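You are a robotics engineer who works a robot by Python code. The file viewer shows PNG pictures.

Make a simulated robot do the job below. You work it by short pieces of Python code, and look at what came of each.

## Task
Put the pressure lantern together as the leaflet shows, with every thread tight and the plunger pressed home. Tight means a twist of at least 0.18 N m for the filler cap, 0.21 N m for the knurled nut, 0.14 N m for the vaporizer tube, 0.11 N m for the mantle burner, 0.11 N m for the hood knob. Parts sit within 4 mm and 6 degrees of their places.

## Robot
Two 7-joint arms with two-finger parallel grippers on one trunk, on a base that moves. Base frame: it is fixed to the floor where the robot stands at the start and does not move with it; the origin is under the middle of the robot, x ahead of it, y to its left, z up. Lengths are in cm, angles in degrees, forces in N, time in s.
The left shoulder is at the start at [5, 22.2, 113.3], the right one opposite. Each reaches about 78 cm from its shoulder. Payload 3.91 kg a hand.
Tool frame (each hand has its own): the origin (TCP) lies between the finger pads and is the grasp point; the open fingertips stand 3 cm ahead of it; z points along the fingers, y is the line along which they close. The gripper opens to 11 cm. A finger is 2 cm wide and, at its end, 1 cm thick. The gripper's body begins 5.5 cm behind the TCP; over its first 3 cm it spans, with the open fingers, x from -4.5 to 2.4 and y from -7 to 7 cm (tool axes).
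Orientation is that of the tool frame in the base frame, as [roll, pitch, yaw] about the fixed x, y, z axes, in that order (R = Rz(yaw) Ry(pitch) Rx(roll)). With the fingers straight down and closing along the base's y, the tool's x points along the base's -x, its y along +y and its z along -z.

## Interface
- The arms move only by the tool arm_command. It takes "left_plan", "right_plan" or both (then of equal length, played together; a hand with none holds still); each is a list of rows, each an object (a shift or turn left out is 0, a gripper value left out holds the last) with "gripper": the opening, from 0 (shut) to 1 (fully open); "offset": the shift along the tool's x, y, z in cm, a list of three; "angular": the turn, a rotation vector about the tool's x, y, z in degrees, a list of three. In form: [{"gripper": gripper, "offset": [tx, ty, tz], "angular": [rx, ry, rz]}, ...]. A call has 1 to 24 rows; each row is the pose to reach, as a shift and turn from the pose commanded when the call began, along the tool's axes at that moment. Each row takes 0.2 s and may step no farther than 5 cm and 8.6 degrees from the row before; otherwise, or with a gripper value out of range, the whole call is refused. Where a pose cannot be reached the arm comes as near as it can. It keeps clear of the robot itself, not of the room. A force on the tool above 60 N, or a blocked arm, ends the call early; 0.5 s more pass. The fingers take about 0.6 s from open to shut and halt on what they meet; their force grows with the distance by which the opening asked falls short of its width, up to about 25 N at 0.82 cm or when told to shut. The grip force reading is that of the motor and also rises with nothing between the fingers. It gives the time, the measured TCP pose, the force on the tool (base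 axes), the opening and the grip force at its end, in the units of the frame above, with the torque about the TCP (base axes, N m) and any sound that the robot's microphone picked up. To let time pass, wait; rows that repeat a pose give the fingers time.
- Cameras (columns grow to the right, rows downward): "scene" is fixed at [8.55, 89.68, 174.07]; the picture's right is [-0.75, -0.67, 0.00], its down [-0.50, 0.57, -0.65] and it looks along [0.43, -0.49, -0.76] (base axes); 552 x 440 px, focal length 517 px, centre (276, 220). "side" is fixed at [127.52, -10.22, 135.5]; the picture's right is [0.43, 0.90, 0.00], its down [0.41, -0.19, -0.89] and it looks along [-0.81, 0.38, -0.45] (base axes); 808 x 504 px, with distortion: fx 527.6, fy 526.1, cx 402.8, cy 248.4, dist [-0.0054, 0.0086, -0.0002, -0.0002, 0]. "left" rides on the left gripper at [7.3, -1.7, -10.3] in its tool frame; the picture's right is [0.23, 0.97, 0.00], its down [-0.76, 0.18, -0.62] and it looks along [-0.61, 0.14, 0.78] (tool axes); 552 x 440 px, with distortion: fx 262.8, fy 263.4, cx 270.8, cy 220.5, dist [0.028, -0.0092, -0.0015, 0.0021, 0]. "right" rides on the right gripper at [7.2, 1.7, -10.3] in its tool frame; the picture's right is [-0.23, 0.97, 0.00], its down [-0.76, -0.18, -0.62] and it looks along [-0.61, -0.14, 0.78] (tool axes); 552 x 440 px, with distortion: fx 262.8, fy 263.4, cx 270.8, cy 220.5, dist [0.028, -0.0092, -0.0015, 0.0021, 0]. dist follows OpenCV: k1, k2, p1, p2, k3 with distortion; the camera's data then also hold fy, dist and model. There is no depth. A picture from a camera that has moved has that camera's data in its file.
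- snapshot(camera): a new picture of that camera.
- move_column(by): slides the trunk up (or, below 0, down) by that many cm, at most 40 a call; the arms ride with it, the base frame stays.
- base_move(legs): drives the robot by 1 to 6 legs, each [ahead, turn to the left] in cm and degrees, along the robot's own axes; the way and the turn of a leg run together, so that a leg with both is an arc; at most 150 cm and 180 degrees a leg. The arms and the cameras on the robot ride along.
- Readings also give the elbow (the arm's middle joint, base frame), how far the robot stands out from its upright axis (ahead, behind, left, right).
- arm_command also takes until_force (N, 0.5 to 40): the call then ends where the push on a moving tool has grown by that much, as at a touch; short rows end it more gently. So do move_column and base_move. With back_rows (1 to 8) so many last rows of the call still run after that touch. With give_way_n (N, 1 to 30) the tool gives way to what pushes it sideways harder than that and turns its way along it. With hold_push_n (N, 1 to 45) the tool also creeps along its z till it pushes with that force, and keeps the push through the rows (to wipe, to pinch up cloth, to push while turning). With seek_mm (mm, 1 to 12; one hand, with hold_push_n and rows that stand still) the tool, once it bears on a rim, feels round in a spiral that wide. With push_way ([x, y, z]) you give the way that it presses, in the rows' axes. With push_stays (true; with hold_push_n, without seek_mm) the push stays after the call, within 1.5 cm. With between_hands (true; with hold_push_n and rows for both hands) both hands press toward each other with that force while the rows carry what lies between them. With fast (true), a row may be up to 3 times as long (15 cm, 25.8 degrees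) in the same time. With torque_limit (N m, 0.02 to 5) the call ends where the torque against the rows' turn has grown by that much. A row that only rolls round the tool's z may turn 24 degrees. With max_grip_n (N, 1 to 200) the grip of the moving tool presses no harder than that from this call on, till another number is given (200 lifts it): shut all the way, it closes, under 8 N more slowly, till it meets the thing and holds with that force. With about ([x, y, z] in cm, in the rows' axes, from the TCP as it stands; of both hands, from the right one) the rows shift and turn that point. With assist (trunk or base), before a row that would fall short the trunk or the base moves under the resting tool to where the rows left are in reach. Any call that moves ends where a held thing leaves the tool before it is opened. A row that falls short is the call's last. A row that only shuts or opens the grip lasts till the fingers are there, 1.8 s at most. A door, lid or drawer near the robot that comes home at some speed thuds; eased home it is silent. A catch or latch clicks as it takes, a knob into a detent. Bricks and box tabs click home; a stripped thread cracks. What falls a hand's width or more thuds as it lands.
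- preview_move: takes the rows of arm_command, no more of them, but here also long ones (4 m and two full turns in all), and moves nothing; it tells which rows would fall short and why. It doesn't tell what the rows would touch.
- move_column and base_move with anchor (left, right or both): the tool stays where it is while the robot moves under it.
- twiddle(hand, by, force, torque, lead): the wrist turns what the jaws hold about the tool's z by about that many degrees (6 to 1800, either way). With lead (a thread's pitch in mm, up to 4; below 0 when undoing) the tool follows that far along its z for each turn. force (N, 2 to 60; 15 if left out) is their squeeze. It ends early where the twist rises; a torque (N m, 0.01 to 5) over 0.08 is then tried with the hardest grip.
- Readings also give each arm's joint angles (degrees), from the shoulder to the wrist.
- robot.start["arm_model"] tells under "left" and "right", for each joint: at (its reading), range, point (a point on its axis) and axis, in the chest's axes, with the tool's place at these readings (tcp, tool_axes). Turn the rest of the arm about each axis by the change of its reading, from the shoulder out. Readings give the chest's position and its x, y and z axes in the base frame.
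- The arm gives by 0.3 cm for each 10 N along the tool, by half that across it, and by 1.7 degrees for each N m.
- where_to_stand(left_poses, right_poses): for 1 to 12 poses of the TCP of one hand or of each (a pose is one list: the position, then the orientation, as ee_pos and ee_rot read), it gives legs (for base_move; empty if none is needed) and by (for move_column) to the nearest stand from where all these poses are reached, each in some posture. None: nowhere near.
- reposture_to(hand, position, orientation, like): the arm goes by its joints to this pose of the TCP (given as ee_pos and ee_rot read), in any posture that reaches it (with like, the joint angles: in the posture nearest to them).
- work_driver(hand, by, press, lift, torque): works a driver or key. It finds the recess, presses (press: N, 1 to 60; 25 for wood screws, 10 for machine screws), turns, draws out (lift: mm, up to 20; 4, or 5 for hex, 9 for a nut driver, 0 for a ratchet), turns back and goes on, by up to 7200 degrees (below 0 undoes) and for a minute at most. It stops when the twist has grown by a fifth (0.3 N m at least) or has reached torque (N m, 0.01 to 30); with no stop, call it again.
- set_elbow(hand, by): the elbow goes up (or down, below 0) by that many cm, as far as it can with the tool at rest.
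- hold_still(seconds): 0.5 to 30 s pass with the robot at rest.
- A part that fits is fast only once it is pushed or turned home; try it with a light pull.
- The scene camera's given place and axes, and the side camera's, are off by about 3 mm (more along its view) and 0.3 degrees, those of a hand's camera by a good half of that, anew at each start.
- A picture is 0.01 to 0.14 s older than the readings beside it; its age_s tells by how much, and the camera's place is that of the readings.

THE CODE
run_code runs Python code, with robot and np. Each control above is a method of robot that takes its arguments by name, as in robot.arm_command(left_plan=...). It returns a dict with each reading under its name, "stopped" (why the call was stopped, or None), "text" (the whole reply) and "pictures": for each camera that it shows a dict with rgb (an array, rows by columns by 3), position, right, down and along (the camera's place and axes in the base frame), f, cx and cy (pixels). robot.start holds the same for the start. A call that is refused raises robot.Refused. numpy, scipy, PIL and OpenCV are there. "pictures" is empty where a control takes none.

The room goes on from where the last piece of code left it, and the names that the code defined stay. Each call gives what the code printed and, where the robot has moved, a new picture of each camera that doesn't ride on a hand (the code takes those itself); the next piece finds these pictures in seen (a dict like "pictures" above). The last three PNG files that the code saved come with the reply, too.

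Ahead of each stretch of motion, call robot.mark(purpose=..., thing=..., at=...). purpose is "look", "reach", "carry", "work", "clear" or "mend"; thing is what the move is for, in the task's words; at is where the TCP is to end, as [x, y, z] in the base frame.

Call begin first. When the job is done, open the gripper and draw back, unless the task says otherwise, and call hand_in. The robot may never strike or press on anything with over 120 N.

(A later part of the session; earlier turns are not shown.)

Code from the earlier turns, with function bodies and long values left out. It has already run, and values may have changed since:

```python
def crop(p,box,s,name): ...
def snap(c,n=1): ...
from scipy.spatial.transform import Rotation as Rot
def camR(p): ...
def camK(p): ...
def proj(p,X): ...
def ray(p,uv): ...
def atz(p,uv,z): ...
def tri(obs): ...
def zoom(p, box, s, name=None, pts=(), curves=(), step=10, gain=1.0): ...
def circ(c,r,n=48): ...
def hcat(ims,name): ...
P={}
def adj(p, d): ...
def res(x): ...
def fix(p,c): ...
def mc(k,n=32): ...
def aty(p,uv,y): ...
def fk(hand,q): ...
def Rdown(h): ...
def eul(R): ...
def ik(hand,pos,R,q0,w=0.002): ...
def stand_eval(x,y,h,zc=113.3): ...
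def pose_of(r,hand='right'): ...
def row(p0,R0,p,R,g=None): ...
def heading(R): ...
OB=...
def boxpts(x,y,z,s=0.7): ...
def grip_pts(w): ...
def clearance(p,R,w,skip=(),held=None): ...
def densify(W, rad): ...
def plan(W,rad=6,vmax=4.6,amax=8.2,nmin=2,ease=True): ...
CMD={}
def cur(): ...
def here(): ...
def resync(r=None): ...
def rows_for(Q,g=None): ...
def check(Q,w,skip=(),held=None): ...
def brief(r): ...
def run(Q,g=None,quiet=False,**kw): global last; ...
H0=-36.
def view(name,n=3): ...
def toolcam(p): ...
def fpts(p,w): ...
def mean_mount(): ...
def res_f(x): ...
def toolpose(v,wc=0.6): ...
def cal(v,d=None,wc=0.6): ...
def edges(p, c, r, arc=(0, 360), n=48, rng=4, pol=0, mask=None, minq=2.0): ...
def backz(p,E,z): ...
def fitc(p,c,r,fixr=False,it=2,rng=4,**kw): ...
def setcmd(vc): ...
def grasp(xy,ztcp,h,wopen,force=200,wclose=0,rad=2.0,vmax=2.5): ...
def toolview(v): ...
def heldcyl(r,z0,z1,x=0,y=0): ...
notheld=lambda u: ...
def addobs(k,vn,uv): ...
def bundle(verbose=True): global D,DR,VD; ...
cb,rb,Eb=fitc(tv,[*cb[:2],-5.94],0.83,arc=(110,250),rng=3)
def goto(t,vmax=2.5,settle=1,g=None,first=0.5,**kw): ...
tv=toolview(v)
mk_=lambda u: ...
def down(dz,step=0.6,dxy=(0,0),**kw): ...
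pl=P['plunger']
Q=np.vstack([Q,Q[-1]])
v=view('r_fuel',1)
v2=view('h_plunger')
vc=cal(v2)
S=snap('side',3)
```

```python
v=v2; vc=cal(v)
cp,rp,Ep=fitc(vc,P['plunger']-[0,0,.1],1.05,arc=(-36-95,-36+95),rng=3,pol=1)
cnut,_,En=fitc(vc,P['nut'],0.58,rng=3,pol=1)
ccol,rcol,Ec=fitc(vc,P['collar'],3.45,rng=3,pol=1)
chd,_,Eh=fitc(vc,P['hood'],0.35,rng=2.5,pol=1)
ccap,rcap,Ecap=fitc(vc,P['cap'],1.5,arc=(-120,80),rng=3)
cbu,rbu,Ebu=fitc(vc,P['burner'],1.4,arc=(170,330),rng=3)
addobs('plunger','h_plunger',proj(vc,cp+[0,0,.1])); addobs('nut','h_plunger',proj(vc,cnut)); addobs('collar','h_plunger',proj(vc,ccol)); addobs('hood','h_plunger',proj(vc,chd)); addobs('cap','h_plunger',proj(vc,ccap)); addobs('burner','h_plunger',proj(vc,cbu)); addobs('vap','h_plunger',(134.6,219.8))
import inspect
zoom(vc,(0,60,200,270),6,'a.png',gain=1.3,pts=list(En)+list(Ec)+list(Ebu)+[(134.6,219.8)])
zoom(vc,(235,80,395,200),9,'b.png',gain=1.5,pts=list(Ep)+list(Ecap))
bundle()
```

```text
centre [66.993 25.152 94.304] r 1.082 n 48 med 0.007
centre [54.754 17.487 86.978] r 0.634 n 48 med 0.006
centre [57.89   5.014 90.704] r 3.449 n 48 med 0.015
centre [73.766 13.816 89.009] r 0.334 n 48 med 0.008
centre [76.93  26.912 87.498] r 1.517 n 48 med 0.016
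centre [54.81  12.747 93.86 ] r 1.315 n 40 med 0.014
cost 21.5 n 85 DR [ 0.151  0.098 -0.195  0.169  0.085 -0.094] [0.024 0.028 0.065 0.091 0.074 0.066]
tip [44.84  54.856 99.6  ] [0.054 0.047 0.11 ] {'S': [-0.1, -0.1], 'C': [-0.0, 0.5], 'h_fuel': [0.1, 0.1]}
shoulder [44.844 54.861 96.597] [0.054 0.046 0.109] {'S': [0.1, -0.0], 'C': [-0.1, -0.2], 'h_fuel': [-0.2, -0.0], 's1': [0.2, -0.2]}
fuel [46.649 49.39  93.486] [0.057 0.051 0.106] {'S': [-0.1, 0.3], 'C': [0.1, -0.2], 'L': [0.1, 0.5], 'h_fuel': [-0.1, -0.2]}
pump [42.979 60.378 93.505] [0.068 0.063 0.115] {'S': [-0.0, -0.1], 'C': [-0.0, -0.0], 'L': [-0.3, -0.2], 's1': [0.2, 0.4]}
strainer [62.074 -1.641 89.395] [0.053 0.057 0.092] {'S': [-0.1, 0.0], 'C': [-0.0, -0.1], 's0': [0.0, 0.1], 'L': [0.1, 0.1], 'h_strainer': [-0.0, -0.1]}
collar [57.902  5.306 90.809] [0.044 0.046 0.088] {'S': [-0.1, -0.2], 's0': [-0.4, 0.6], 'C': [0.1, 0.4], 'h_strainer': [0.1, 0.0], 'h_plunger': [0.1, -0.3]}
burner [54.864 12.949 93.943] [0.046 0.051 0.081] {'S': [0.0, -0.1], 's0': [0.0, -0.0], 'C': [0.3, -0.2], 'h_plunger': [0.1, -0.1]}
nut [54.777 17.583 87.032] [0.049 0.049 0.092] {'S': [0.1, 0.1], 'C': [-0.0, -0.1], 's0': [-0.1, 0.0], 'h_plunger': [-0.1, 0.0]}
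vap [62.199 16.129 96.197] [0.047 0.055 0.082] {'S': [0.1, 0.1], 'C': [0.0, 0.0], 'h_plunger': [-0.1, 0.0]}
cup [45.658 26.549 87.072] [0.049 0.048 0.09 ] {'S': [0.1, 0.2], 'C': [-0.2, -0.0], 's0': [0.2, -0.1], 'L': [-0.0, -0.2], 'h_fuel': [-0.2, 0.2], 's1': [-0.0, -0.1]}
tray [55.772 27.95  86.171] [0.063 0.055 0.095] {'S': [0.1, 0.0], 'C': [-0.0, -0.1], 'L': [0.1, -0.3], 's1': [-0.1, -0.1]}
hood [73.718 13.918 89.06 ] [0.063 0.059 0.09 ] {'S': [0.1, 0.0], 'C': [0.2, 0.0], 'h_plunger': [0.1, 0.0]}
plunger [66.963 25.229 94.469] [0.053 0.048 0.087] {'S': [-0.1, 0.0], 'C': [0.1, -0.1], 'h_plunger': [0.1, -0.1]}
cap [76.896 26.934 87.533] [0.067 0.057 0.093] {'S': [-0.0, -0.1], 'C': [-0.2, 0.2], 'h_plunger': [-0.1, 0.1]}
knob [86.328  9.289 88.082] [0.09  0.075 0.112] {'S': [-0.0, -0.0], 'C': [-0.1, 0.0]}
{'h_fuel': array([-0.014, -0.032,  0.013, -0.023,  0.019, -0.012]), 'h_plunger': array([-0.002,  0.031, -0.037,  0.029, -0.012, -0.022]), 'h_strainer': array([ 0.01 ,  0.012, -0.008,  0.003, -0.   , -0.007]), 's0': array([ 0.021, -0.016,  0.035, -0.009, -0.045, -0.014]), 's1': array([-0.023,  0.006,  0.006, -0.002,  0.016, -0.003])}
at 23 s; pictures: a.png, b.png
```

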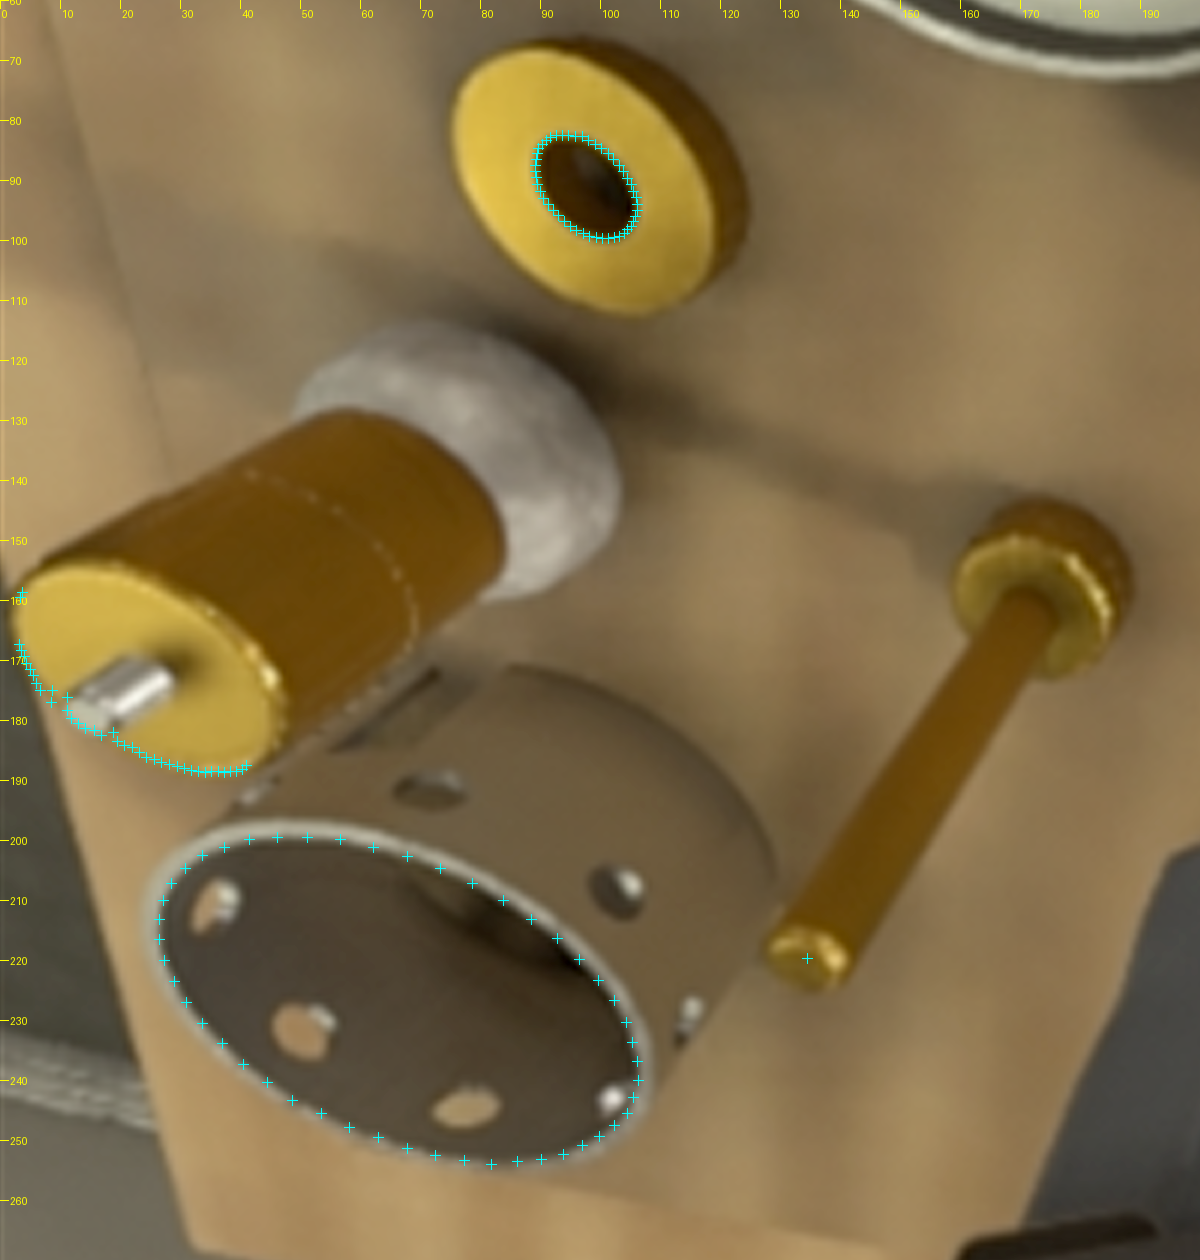

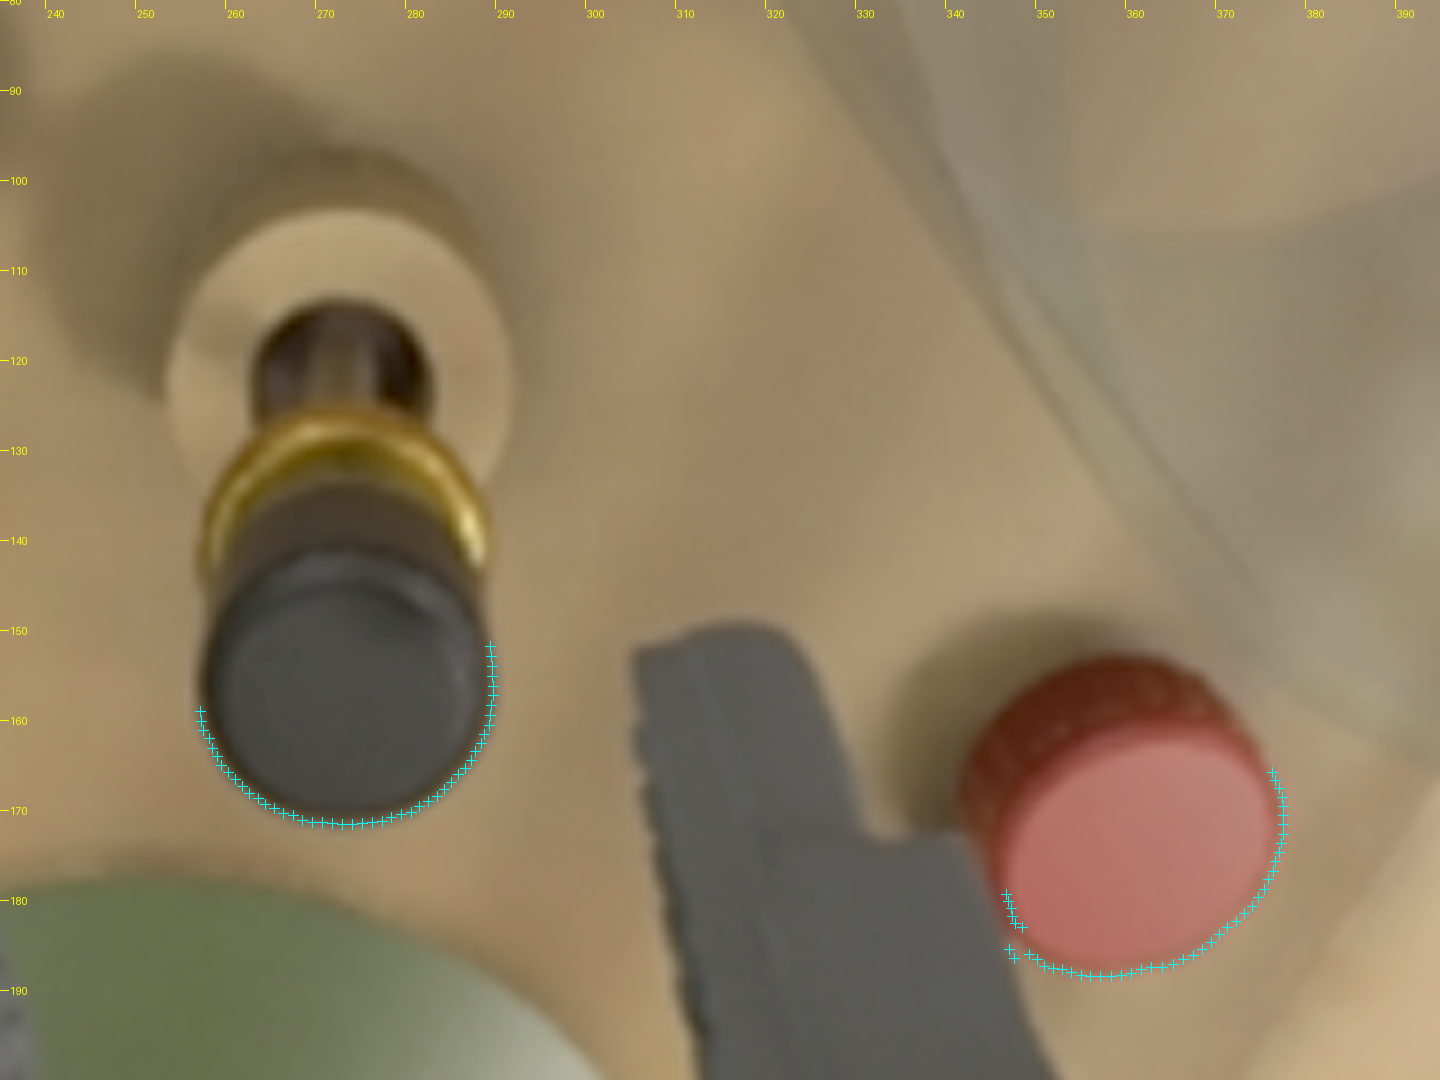

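```python
ZB=85.85
def blend(vc,k=0.3):
    CMD['p']=CMD['p']+k*(vc['tp']-CMD['p'])
    CMD['R']=Rot.from_matrix([CMD['R'],vc['tR']]).mean(weights=[1-k,k]).as_matrix()
    h=heading(CMD['R']); CMD['h']=h+360*np.round((CMD['h']-h)/360)
blend(vc,0.4)
r=grasp(P['plunger'],96.2,H0,4.2,force=200)
v=view('g_plunger'); vc=cal(v); print(vc['tp'],eul(vc['tR']),CMD['p'])
S=snap('side',3); tv=toolview(v)
hcat([zoom(tv,(220,90,340,240),6,gain=1.5,pts=[[0,0,94.47-96.2]]),zoom(fix(S,'S'),(415,260,470,340),11,gain=1.3)],'a.png')
```

```text
t 25.0 pos [66.87, 25.17, 96.15] rot [-180.0, 0.2, 143.9] F [0.4, 0.9, -0.5] T [0.03, 0.0, -0.01] w 2.07 gf 25.0 
   q [68.0, 90.4, -76.5, 104.4, -92.1, 81.8, -68.0] elbow [58.08, -1.75, 119.49] chest [8.96, 16.72, 119.51] stopped None
   > right joints allow a turn about the tool's z of: [240.0, -100.0]
[66.919 25.198 96.166] [179.963   0.228 143.88 ] [66.963 25.229 96.2  ]
at 25 s; pictures: scene, side, a.png
```

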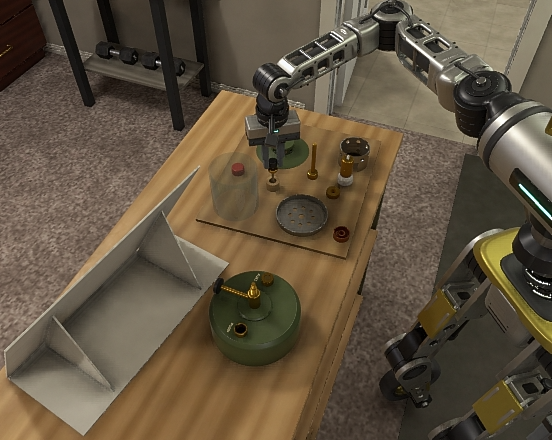

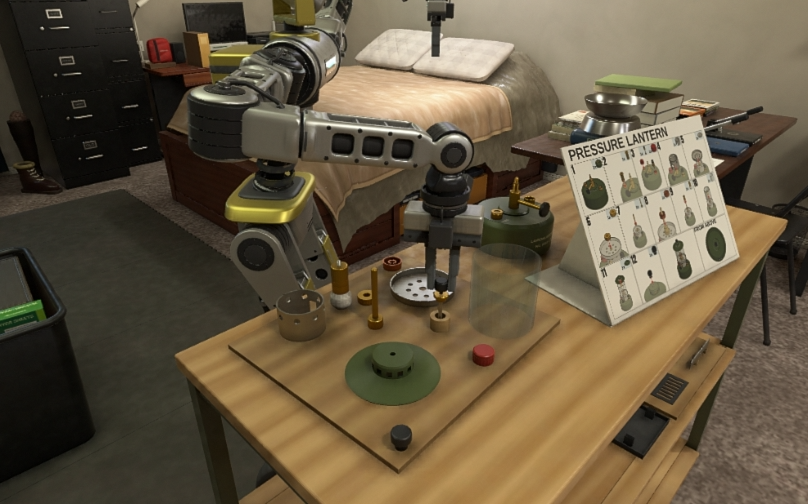

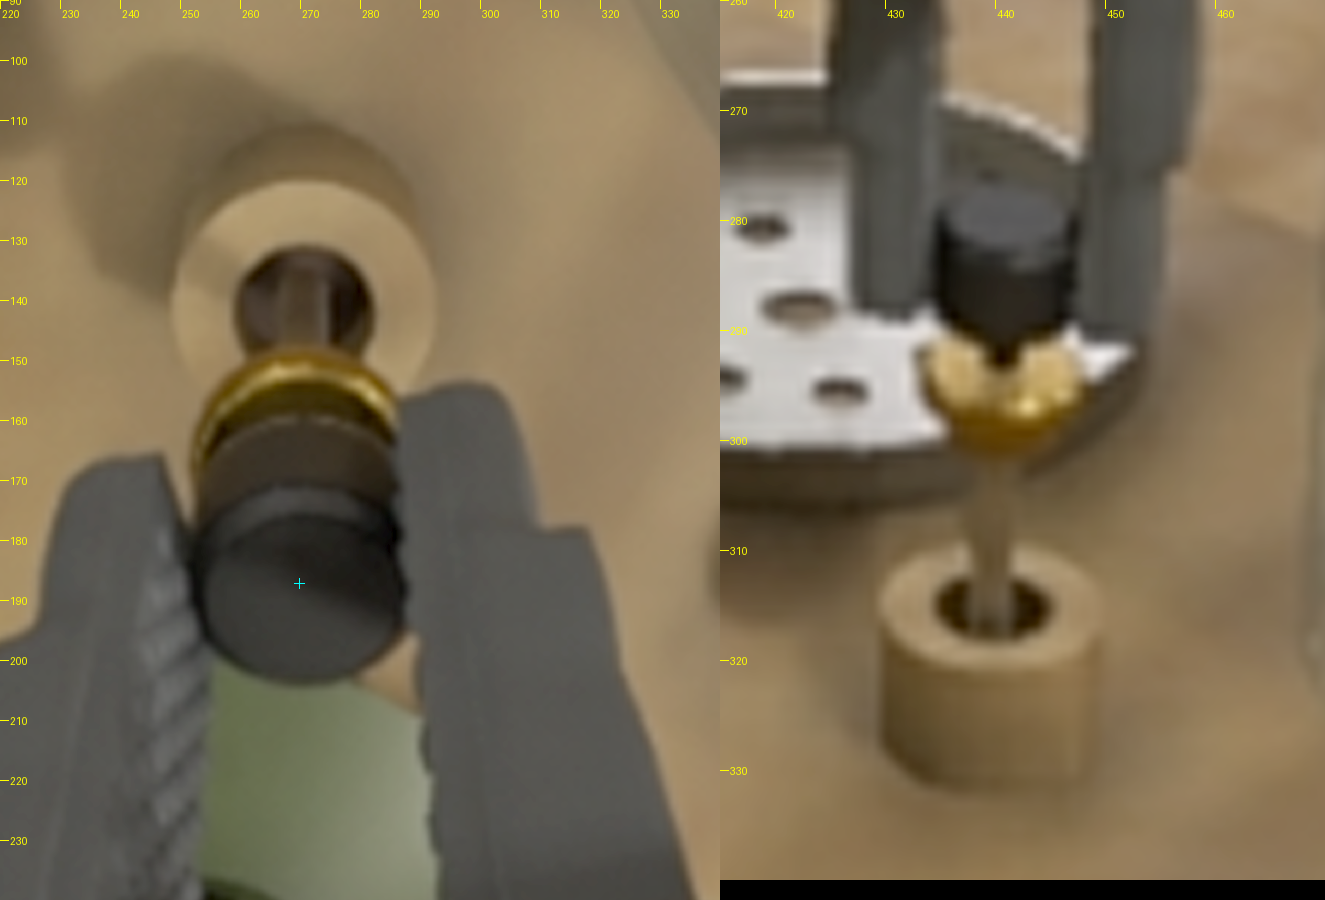

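```python
blend(vc,0.4); OB.pop('plunger',None)
pu=P['pump']; s=here()
Q1=np.array([s+[0,0,dz,0] for dz in (0.7,1.9,3.6)]); Q1[:,3]=H0
Q2=plan([Q1[-1],[s[0],s[1],108,H0],[52,42,113,H0],[pu[0],pu[1],113,H0],[pu[0],pu[1],107,H0]],rad=[7,10,3.5])
Q=np.vstack([Q1,Q2,Q2[-1]])
c_,pv=check(Q[3:],2.1,held=heldcyl(0.9,3,10.4),skip=('holder',))
if c_>1 and pv.startswith('every'):
    robot.mark(purpose='carry',thing='pump plunger',at=[pu[0],pu[1],98])
    r=run(Q)
    v=view('h_pump'); vc=cal(v); print(vc['tp'],eul(vc['tR']),CMD['p'])
    S=snap('side',3); C=snap('scene',3)
    zoom(vc,(200,60,360,240),7,'a.png',gain=1.5,curves=[circ(pu,0.94,24),circ(pu,1.18,24)])
    hcat([zoom(fix(S,'S'),(500,130,560,215),12,gain=1.4,pts=[vc['tp']-[0,0,10.35],pu]),zoom(fix(C,'C'),(210,270,270,345),12,gain=1.4,pts=[vc['tp']-[0,0,10.35],pu])],'b.png')
```

```text
rows 15 min clearance (2.81, 'globe') at [ 64.237  28.258 108.535 -36.   ] | every row is in reach
t 28.8 pos [42.74, 60.38, 107.1] rot [179.9, -0.1, 143.9] F [0.1, 0.2, 0.0] T [0.0, 0.03, -0.01] w 2.07 gf 24.9 
   q [97.3, 17.0, -89.0, 64.5, -85.0, 95.7, -34.4] elbow [50.39, 32.83, 122.93] chest [9.0, 16.81, 119.3] stopped None
   > right joints allow a turn about the tool's z of: [210.0, -130.0]
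[ 42.821  60.531 107.15 ] [179.793  -0.113 143.905] [ 42.979  60.378 107.   ]
at 29 s; pictures: scene, side, a.png, b.png
```

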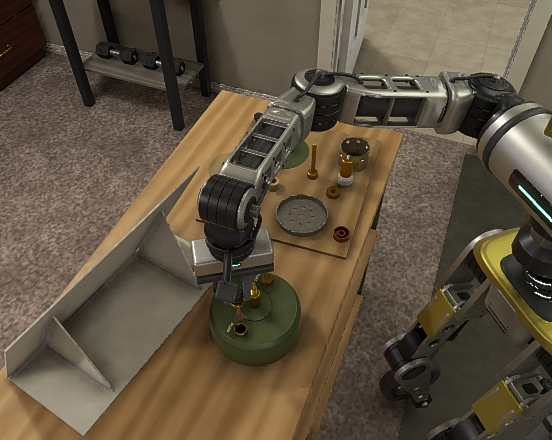

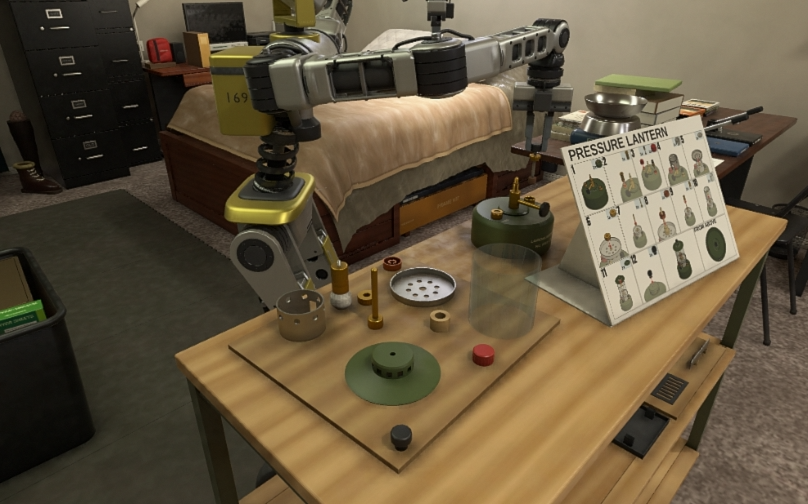

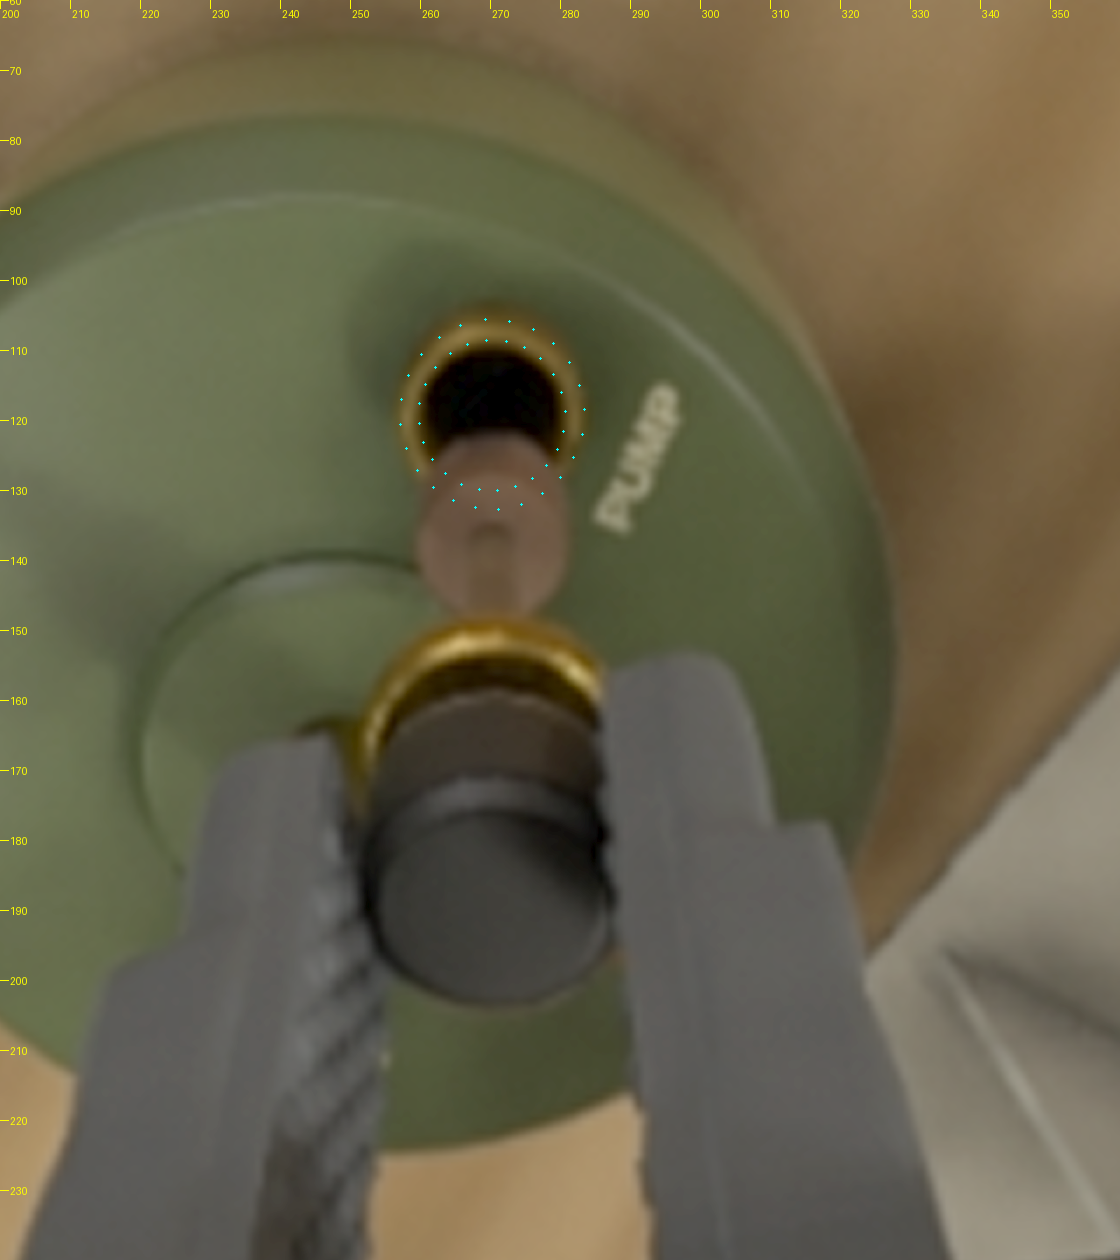

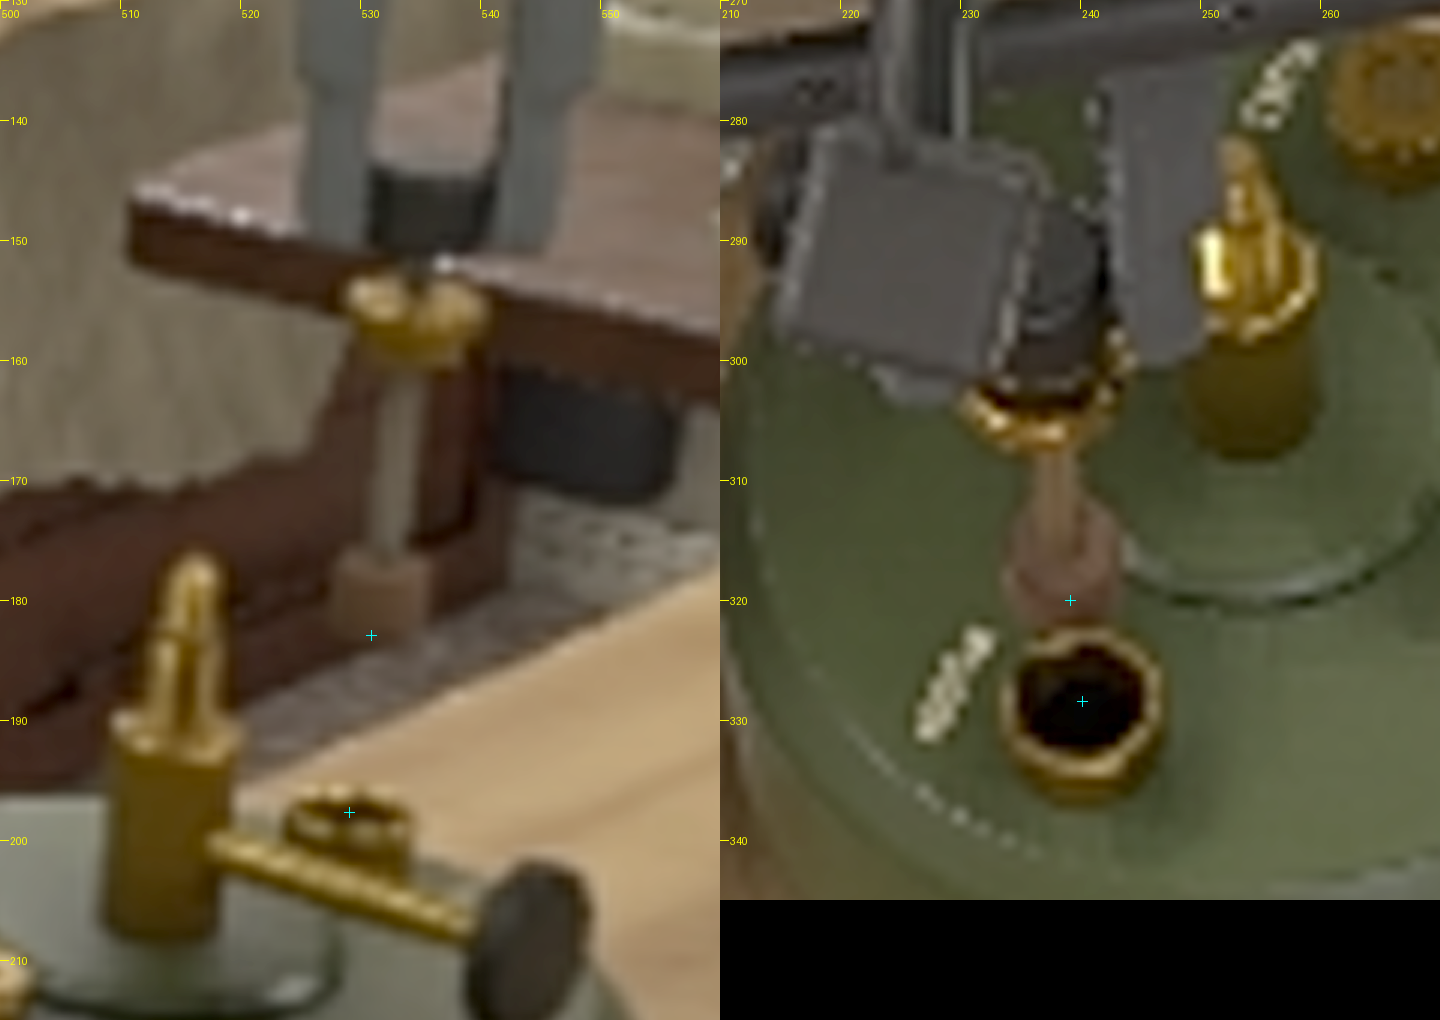

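```python
tv=toolview(v); ztool=107.1
cpn,rpn,Epn=fitc(tv,atz(tv,(270,119.5),pu[2]-ztool),0.88,arc=(180-100,180+100),rng=2.5,pol=1,mask=lambda u:u[1]<122)
cpb,rpb,Epb=fitc(tv,atz(tv,(270.3,132),-10.15),0.8,arc=(180-50,180+50),rng=2,pol=-1,fixr=True)
cpt,rpt,Ept=fitc(tv,atz(tv,(270.3,139),-8.95),0.82,arc=(180-130,180+130),rng=2,mask=lambda u:u[1]>133)
ck,rk,Ek=fitc(tv,[0,0,-1.85],1.08,arc=(-60,60),rng=3,pol=1,fixr=True)
zoom(tv,(245,100,295,160),16,'a.png',gain=1.5,pts=list(Epn)+list(Epb)+list(Ept),curves=[circ(cpb,.8,24),circ(cpt,rpt,24)])
def t2w(c,h=None): return Rot.from_euler('z',CMD['h'] if h is None else h,degrees=True).apply(c)
print('neck world',vc['tp']+vc['tR']@Rdown(0).T@cpn, 'corr',t2w(cpn-cpb))
```

```text
centre [  0.269  -0.101 -13.595] r 0.943 n 44 med 0.008
centre [  0.104  -0.027 -10.15 ] r 0.800 n 44 med 0.015
centre [ 0.086 -0.023 -8.95 ] r 0.803 n 25 med 0.011
centre [ 0.114  0.007 -1.85 ] r 1.080 n 47 med 0.013
neck world [42.987 60.346 93.554] corr [ 0.09  -0.157 -3.445]
at 29 s; pictures: a.png
```

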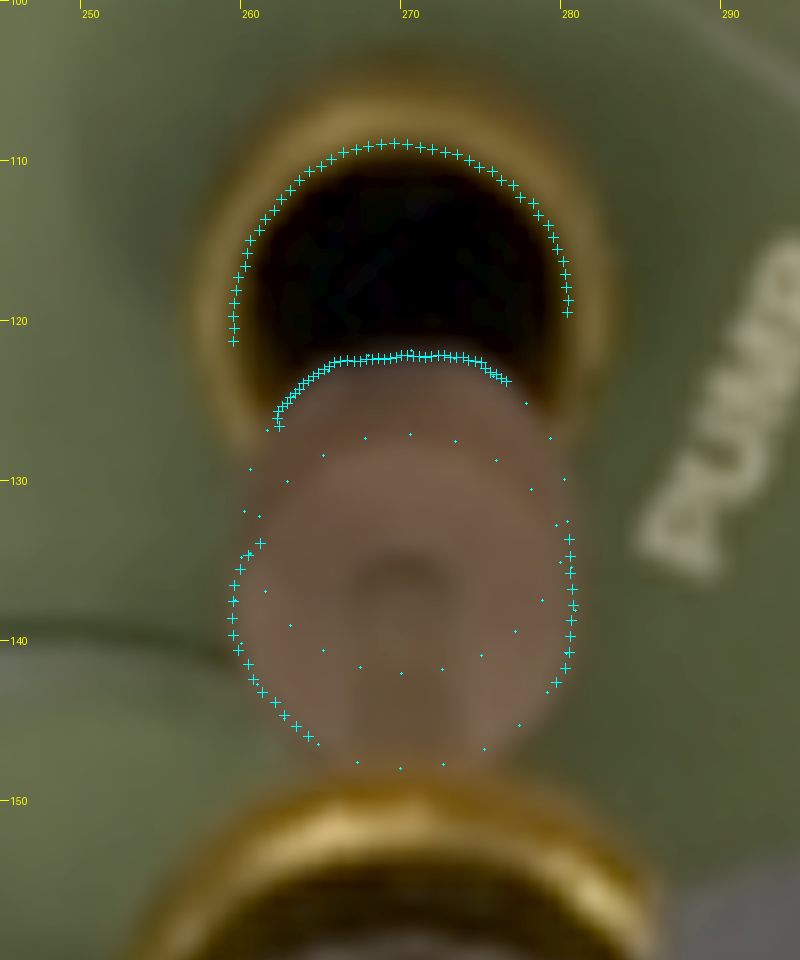

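```python
addobs('pump','h_pump',proj(tv,cpn))
r=goto([42.95,60.40,104.1,H0],vmax=1.5)
v=view('h_pump2'); vc=cal(v); tv=toolview(v); print(vc['tp'],eul(vc['tR']),CMD['p'])
cpn,rpn,Epn=fitc(tv,[0.1,0,pu[2]-104.12],1.2,arc=(180-110,180+110),rng=2,pol=-1)
cpn2,rpn2,Epn2=fitc(tv,[0.1,0,pu[2]-104.12],0.94,arc=(180-70,180+70),rng=2,pol=1,fixr=True)
zoom(tv,(245,100,295,160),16,'a.png',gain=1.5,pts=list(Epn)+list(Epn2),curves=[circ(cpb,.8,24)])
```

```text
t 29.6 pos [42.75, 60.59, 104.21] rot [179.9, -0.1, 143.9] F [-0.4, 0.7, -0.3] T [0.0, 0.01, -0.02] w 2.07 gf 24.9 
   q [94.6, 17.7, -90.1, 65.7, -86.6, 92.8, -33.9] elbow [50.64, 32.66, 121.64] chest [9.01, 16.82, 119.3] stopped None
   > right joints allow a turn about the tool's z of: [210.0, -130.0]
[ 42.885  60.508 104.179] [179.885  -0.016 143.916] [ 42.95  60.4  104.1 ]
centre [  0.143  -0.091 -10.615] r 1.177 n 43 med 0.010
centre [  0.116  -0.104 -10.615] r 0.940 n 48 med 0.006
at 30 s; pictures: scene, side, a.png
```

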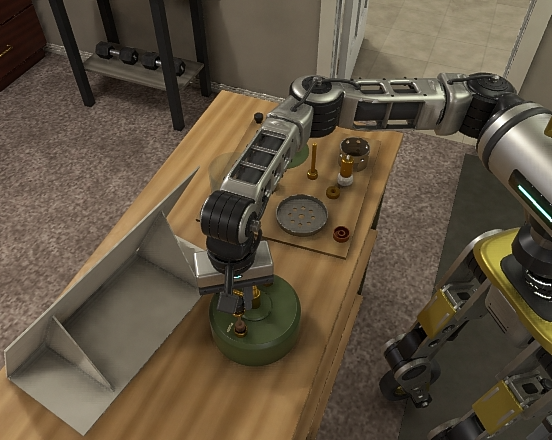

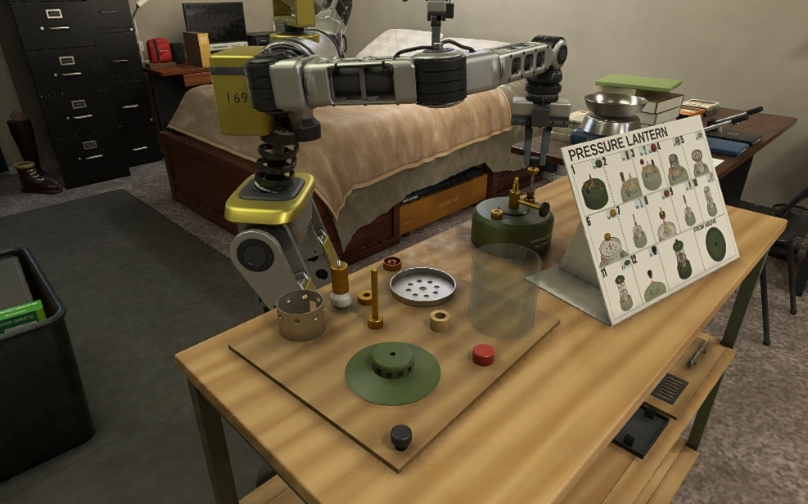

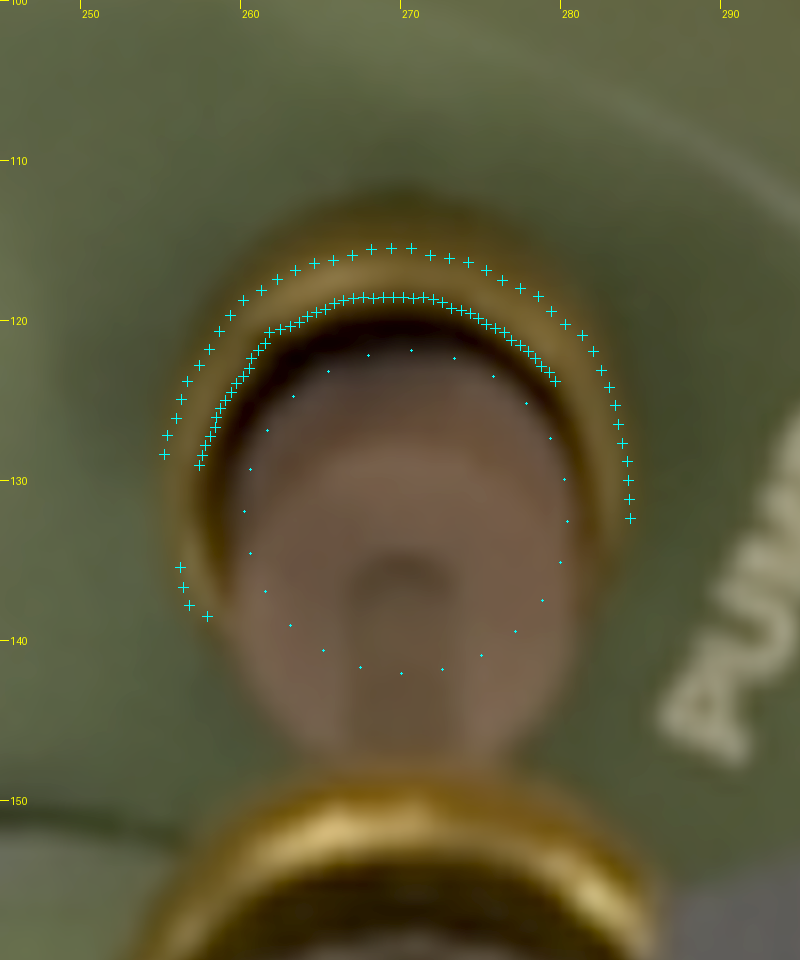

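```python
robot.mark(purpose='work',thing='pump plunger',at=[42.95,60.35,98.05])
d=t2w([0.03,-0.07,0])
r=down(6.2,step=0.5,dxy=d[:2],until_force=5)
v=view('i_pump'); S=snap('side',3); C=snap('scene',3)
hcat([zoom(toolview(v),(220,110,340,240),6,gain=1.5),zoom(fix(S,'S'),(505,160,555,215),14,gain=1.4,pts=[pu])],'a.png')
```

```text
t 33.0 pos [42.81, 60.45, 98.19] rot [179.8, -0.2, 144.0] F [-0.2, 2.7, -0.9] T [0.04, -0.03, 0.03] w 2.07 gf 25.3 
   q [88.9, 18.2, -92.4, 67.0, -90.0, 86.8, -33.4] elbow [50.99, 32.55, 118.77] chest [9.0, 16.85, 119.29] stopped stopped in row 13 (right hand): the force on the tool changed by as much as was asked; the commanded pose now lies on the row's line, as far along as the tool got
   > right joints allow a turn about the tool's z of: [200.0, -130.0]
   > heard: snap
   > stopped in row 13 (right hand): the force on the tool changed by as much as was asked; the commanded pose now lies on the row's line, as far along as the tool got
at 33 s; pictures: scene, side, a.png
```

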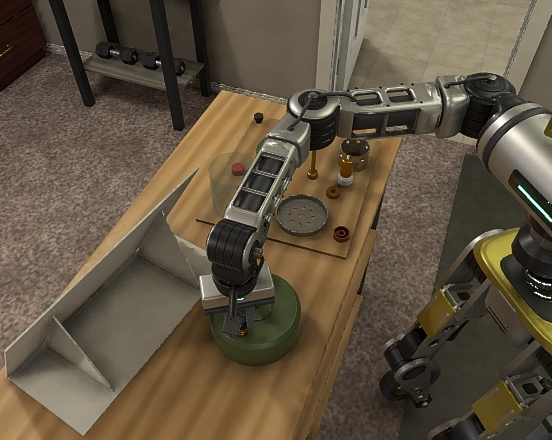

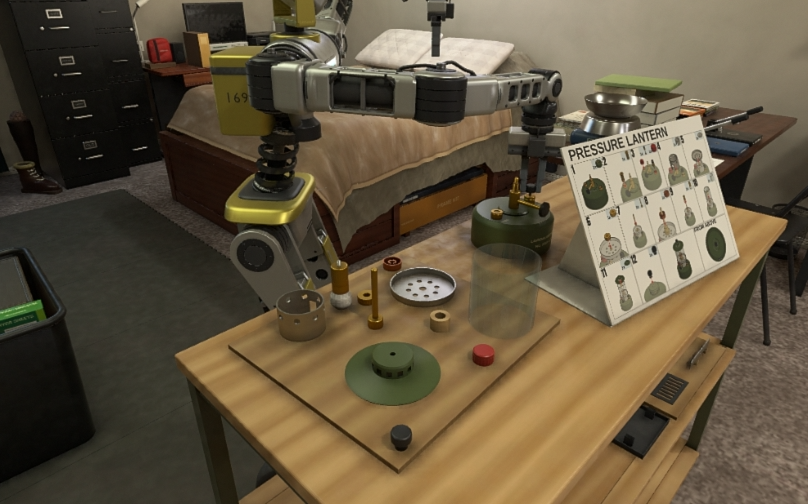

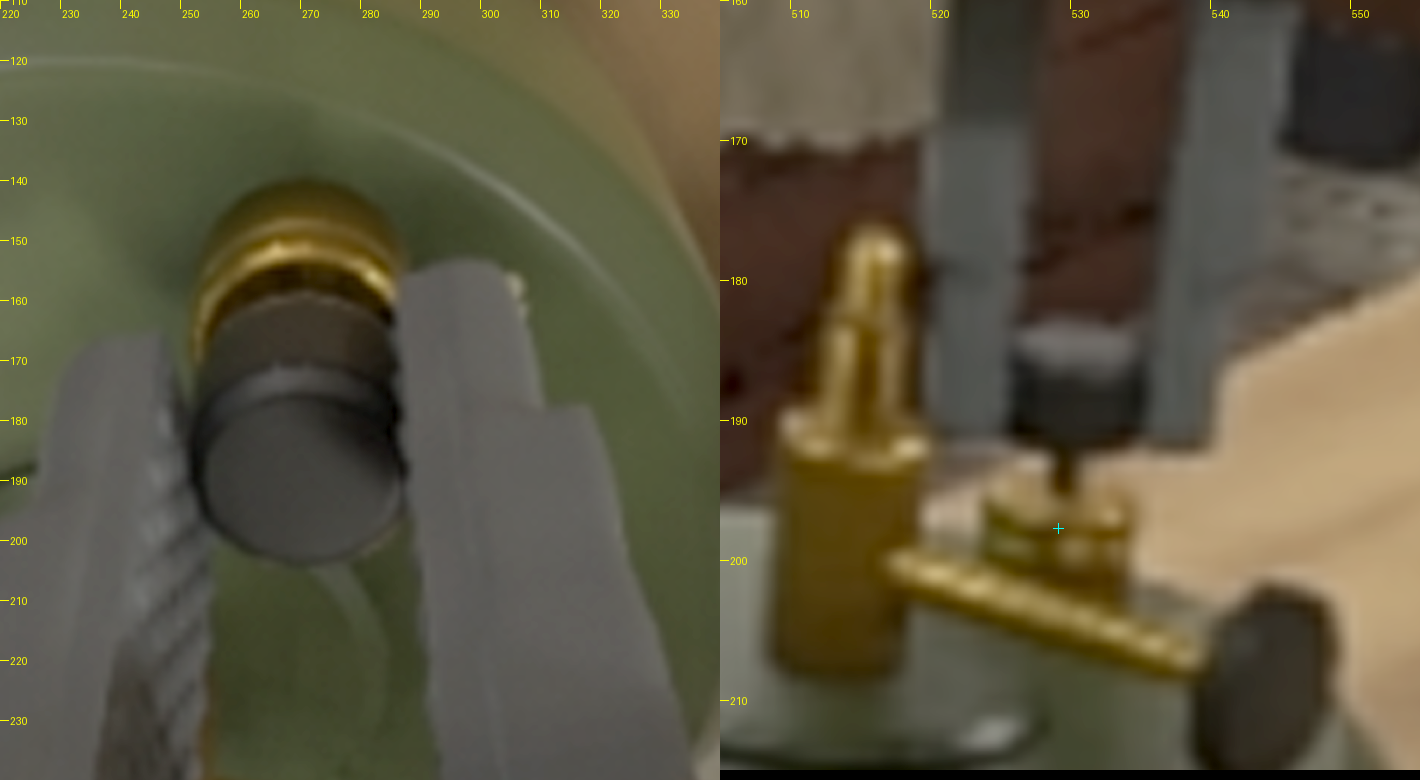

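```python
CMD['p'][1]+=0.05
r=down(0.8,step=0.15,until_force=15)
r=down(-0.7,step=0.1,until_force=0.5+max(0,r['right_wrist_force'][2])+3)
S=snap('side',3)
zoom(fix(S,'S'),(505,160,555,215),14,'a.png',gain=1.4,pts=[pu])
```

```text
t 34.5 pos [42.8, 60.44, 98.18] rot [179.7, -0.1, 143.9] F [1.6, 1.4, 13.1] T [-0.08, -0.04, 0.07] w 2.07 gf 25.2 
   q [88.8, 18.0, -92.4, 66.7, -90.1, 86.8, -33.5] elbow [50.99, 32.56, 118.8] chest [8.86, 16.67, 119.23] stopped None
   > right joints allow a turn about the tool's z of: [200.0, -130.0]
t 36.1 pos [42.81, 60.45, 98.18] rot [179.8, -0.1, 143.9] F [0.0, 0.2, 0.1] T [0.11, -0.05, 0.04] w 2.07 gf 24.6 
   q [88.9, 18.1, -92.4, 66.9, -90.0, 86.9, -33.4] elbow [50.99, 32.56, 118.8] chest [8.85, 16.9, 119.28] stopped None
   > right joints allow a turn about the tool's z of: [200.0, -130.0]
at 36 s; pictures: scene, side, a.png
```

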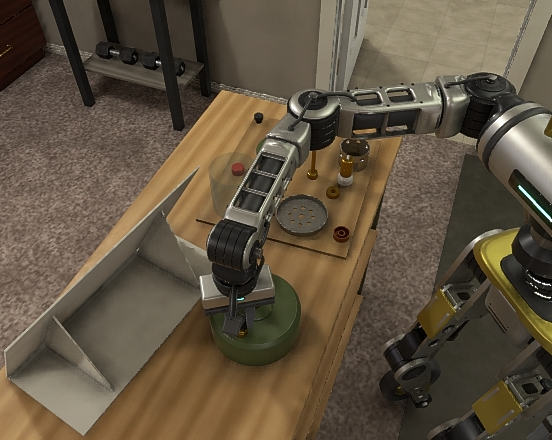

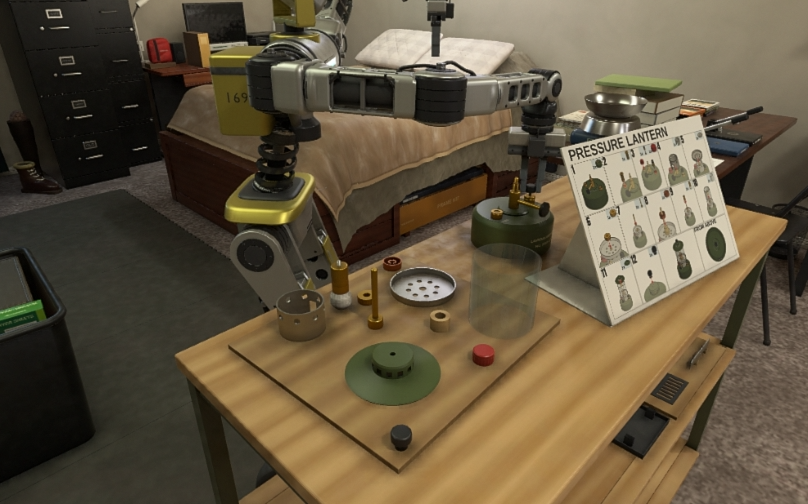

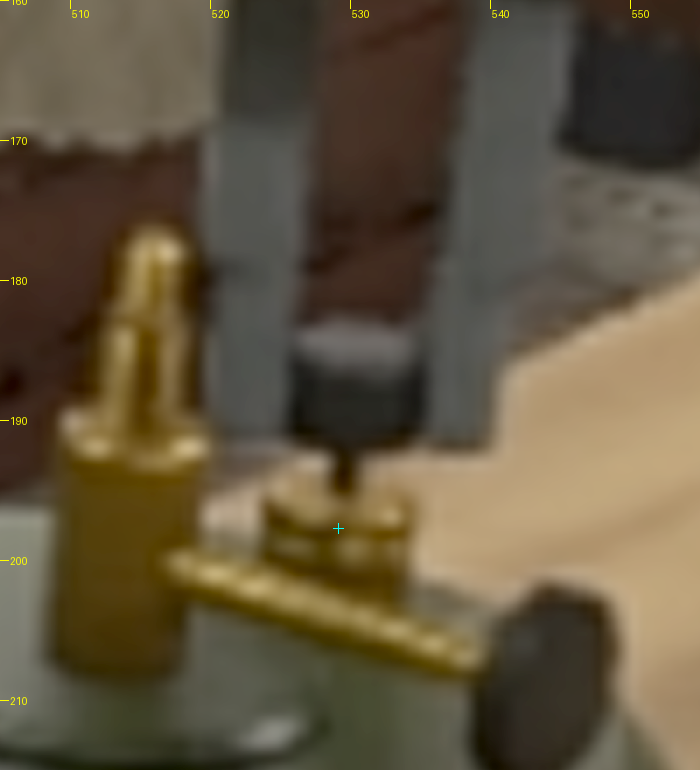

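```python
s=here(); r=run([s+[0,0,.12,0],s+[0,0,.22,0],s+[0,0,.22,0],s+[0,0,.22,0]])
S=snap('side',3)
zoom(fix(S,'S'),(505,160,555,215),14,'a.png',gain=1.4,pts=[pu])
cp_=P['cap']
for h in range(-90,160,10):
    print(h,clearance(np.array([cp_[0],cp_[1],ZB+3.4]),Rdown(h),5.0,skip=('cap',)),end='; ')
```

```text
t 37.0 pos [42.82, 60.46, 98.19] rot [-179.8, -0.2, 144.0] F [-0.6, -0.5, -5.0] T [0.09, -0.08, 0.05] w 2.04 gf 25.2 
   q [88.9, 18.0, -92.3, 66.5, -89.7, 87.1, -33.7] elbow [50.86, 32.61, 118.46] chest [8.87, 16.92, 119.28] stopped None
   > right joints allow a turn about the tool's z of: [200.0, -130.0]
-90 (0.77, 'globe'); -80 (1.07, 'globe'); -70 (1.05, 'globe'); -60 (1.05, 'globe'); -50 (1.05, 'globe'); -40 (1.05, 'globe'); -30 (1.05, 'globe'); -20 (1.05, 'globe'); -10 (1.02, 'globe'); 0 (0.13, 'globe'); 10 (-0.48, 'globe'); 20 (-0.69, 'globe'); 30 (-0.44, 'globe'); 40 (-0.23, 'globe'); 50 (-0.35, 'globe'); 60 (-0.67, 'globe'); 70 (-0.58, 'globe'); 80 (-0.06, 'globe'); 90 (0.77, 'globe'); 100 (1.11, 'globe'); 110 (0.96, 'globe'); 120 (1.07, 'globe'); 130 (1.27, 'globe'); 140 (1.14, 'globe'); 150 (0.97, 'globe');
at 37 s; pictures: scene, side, a.png
```

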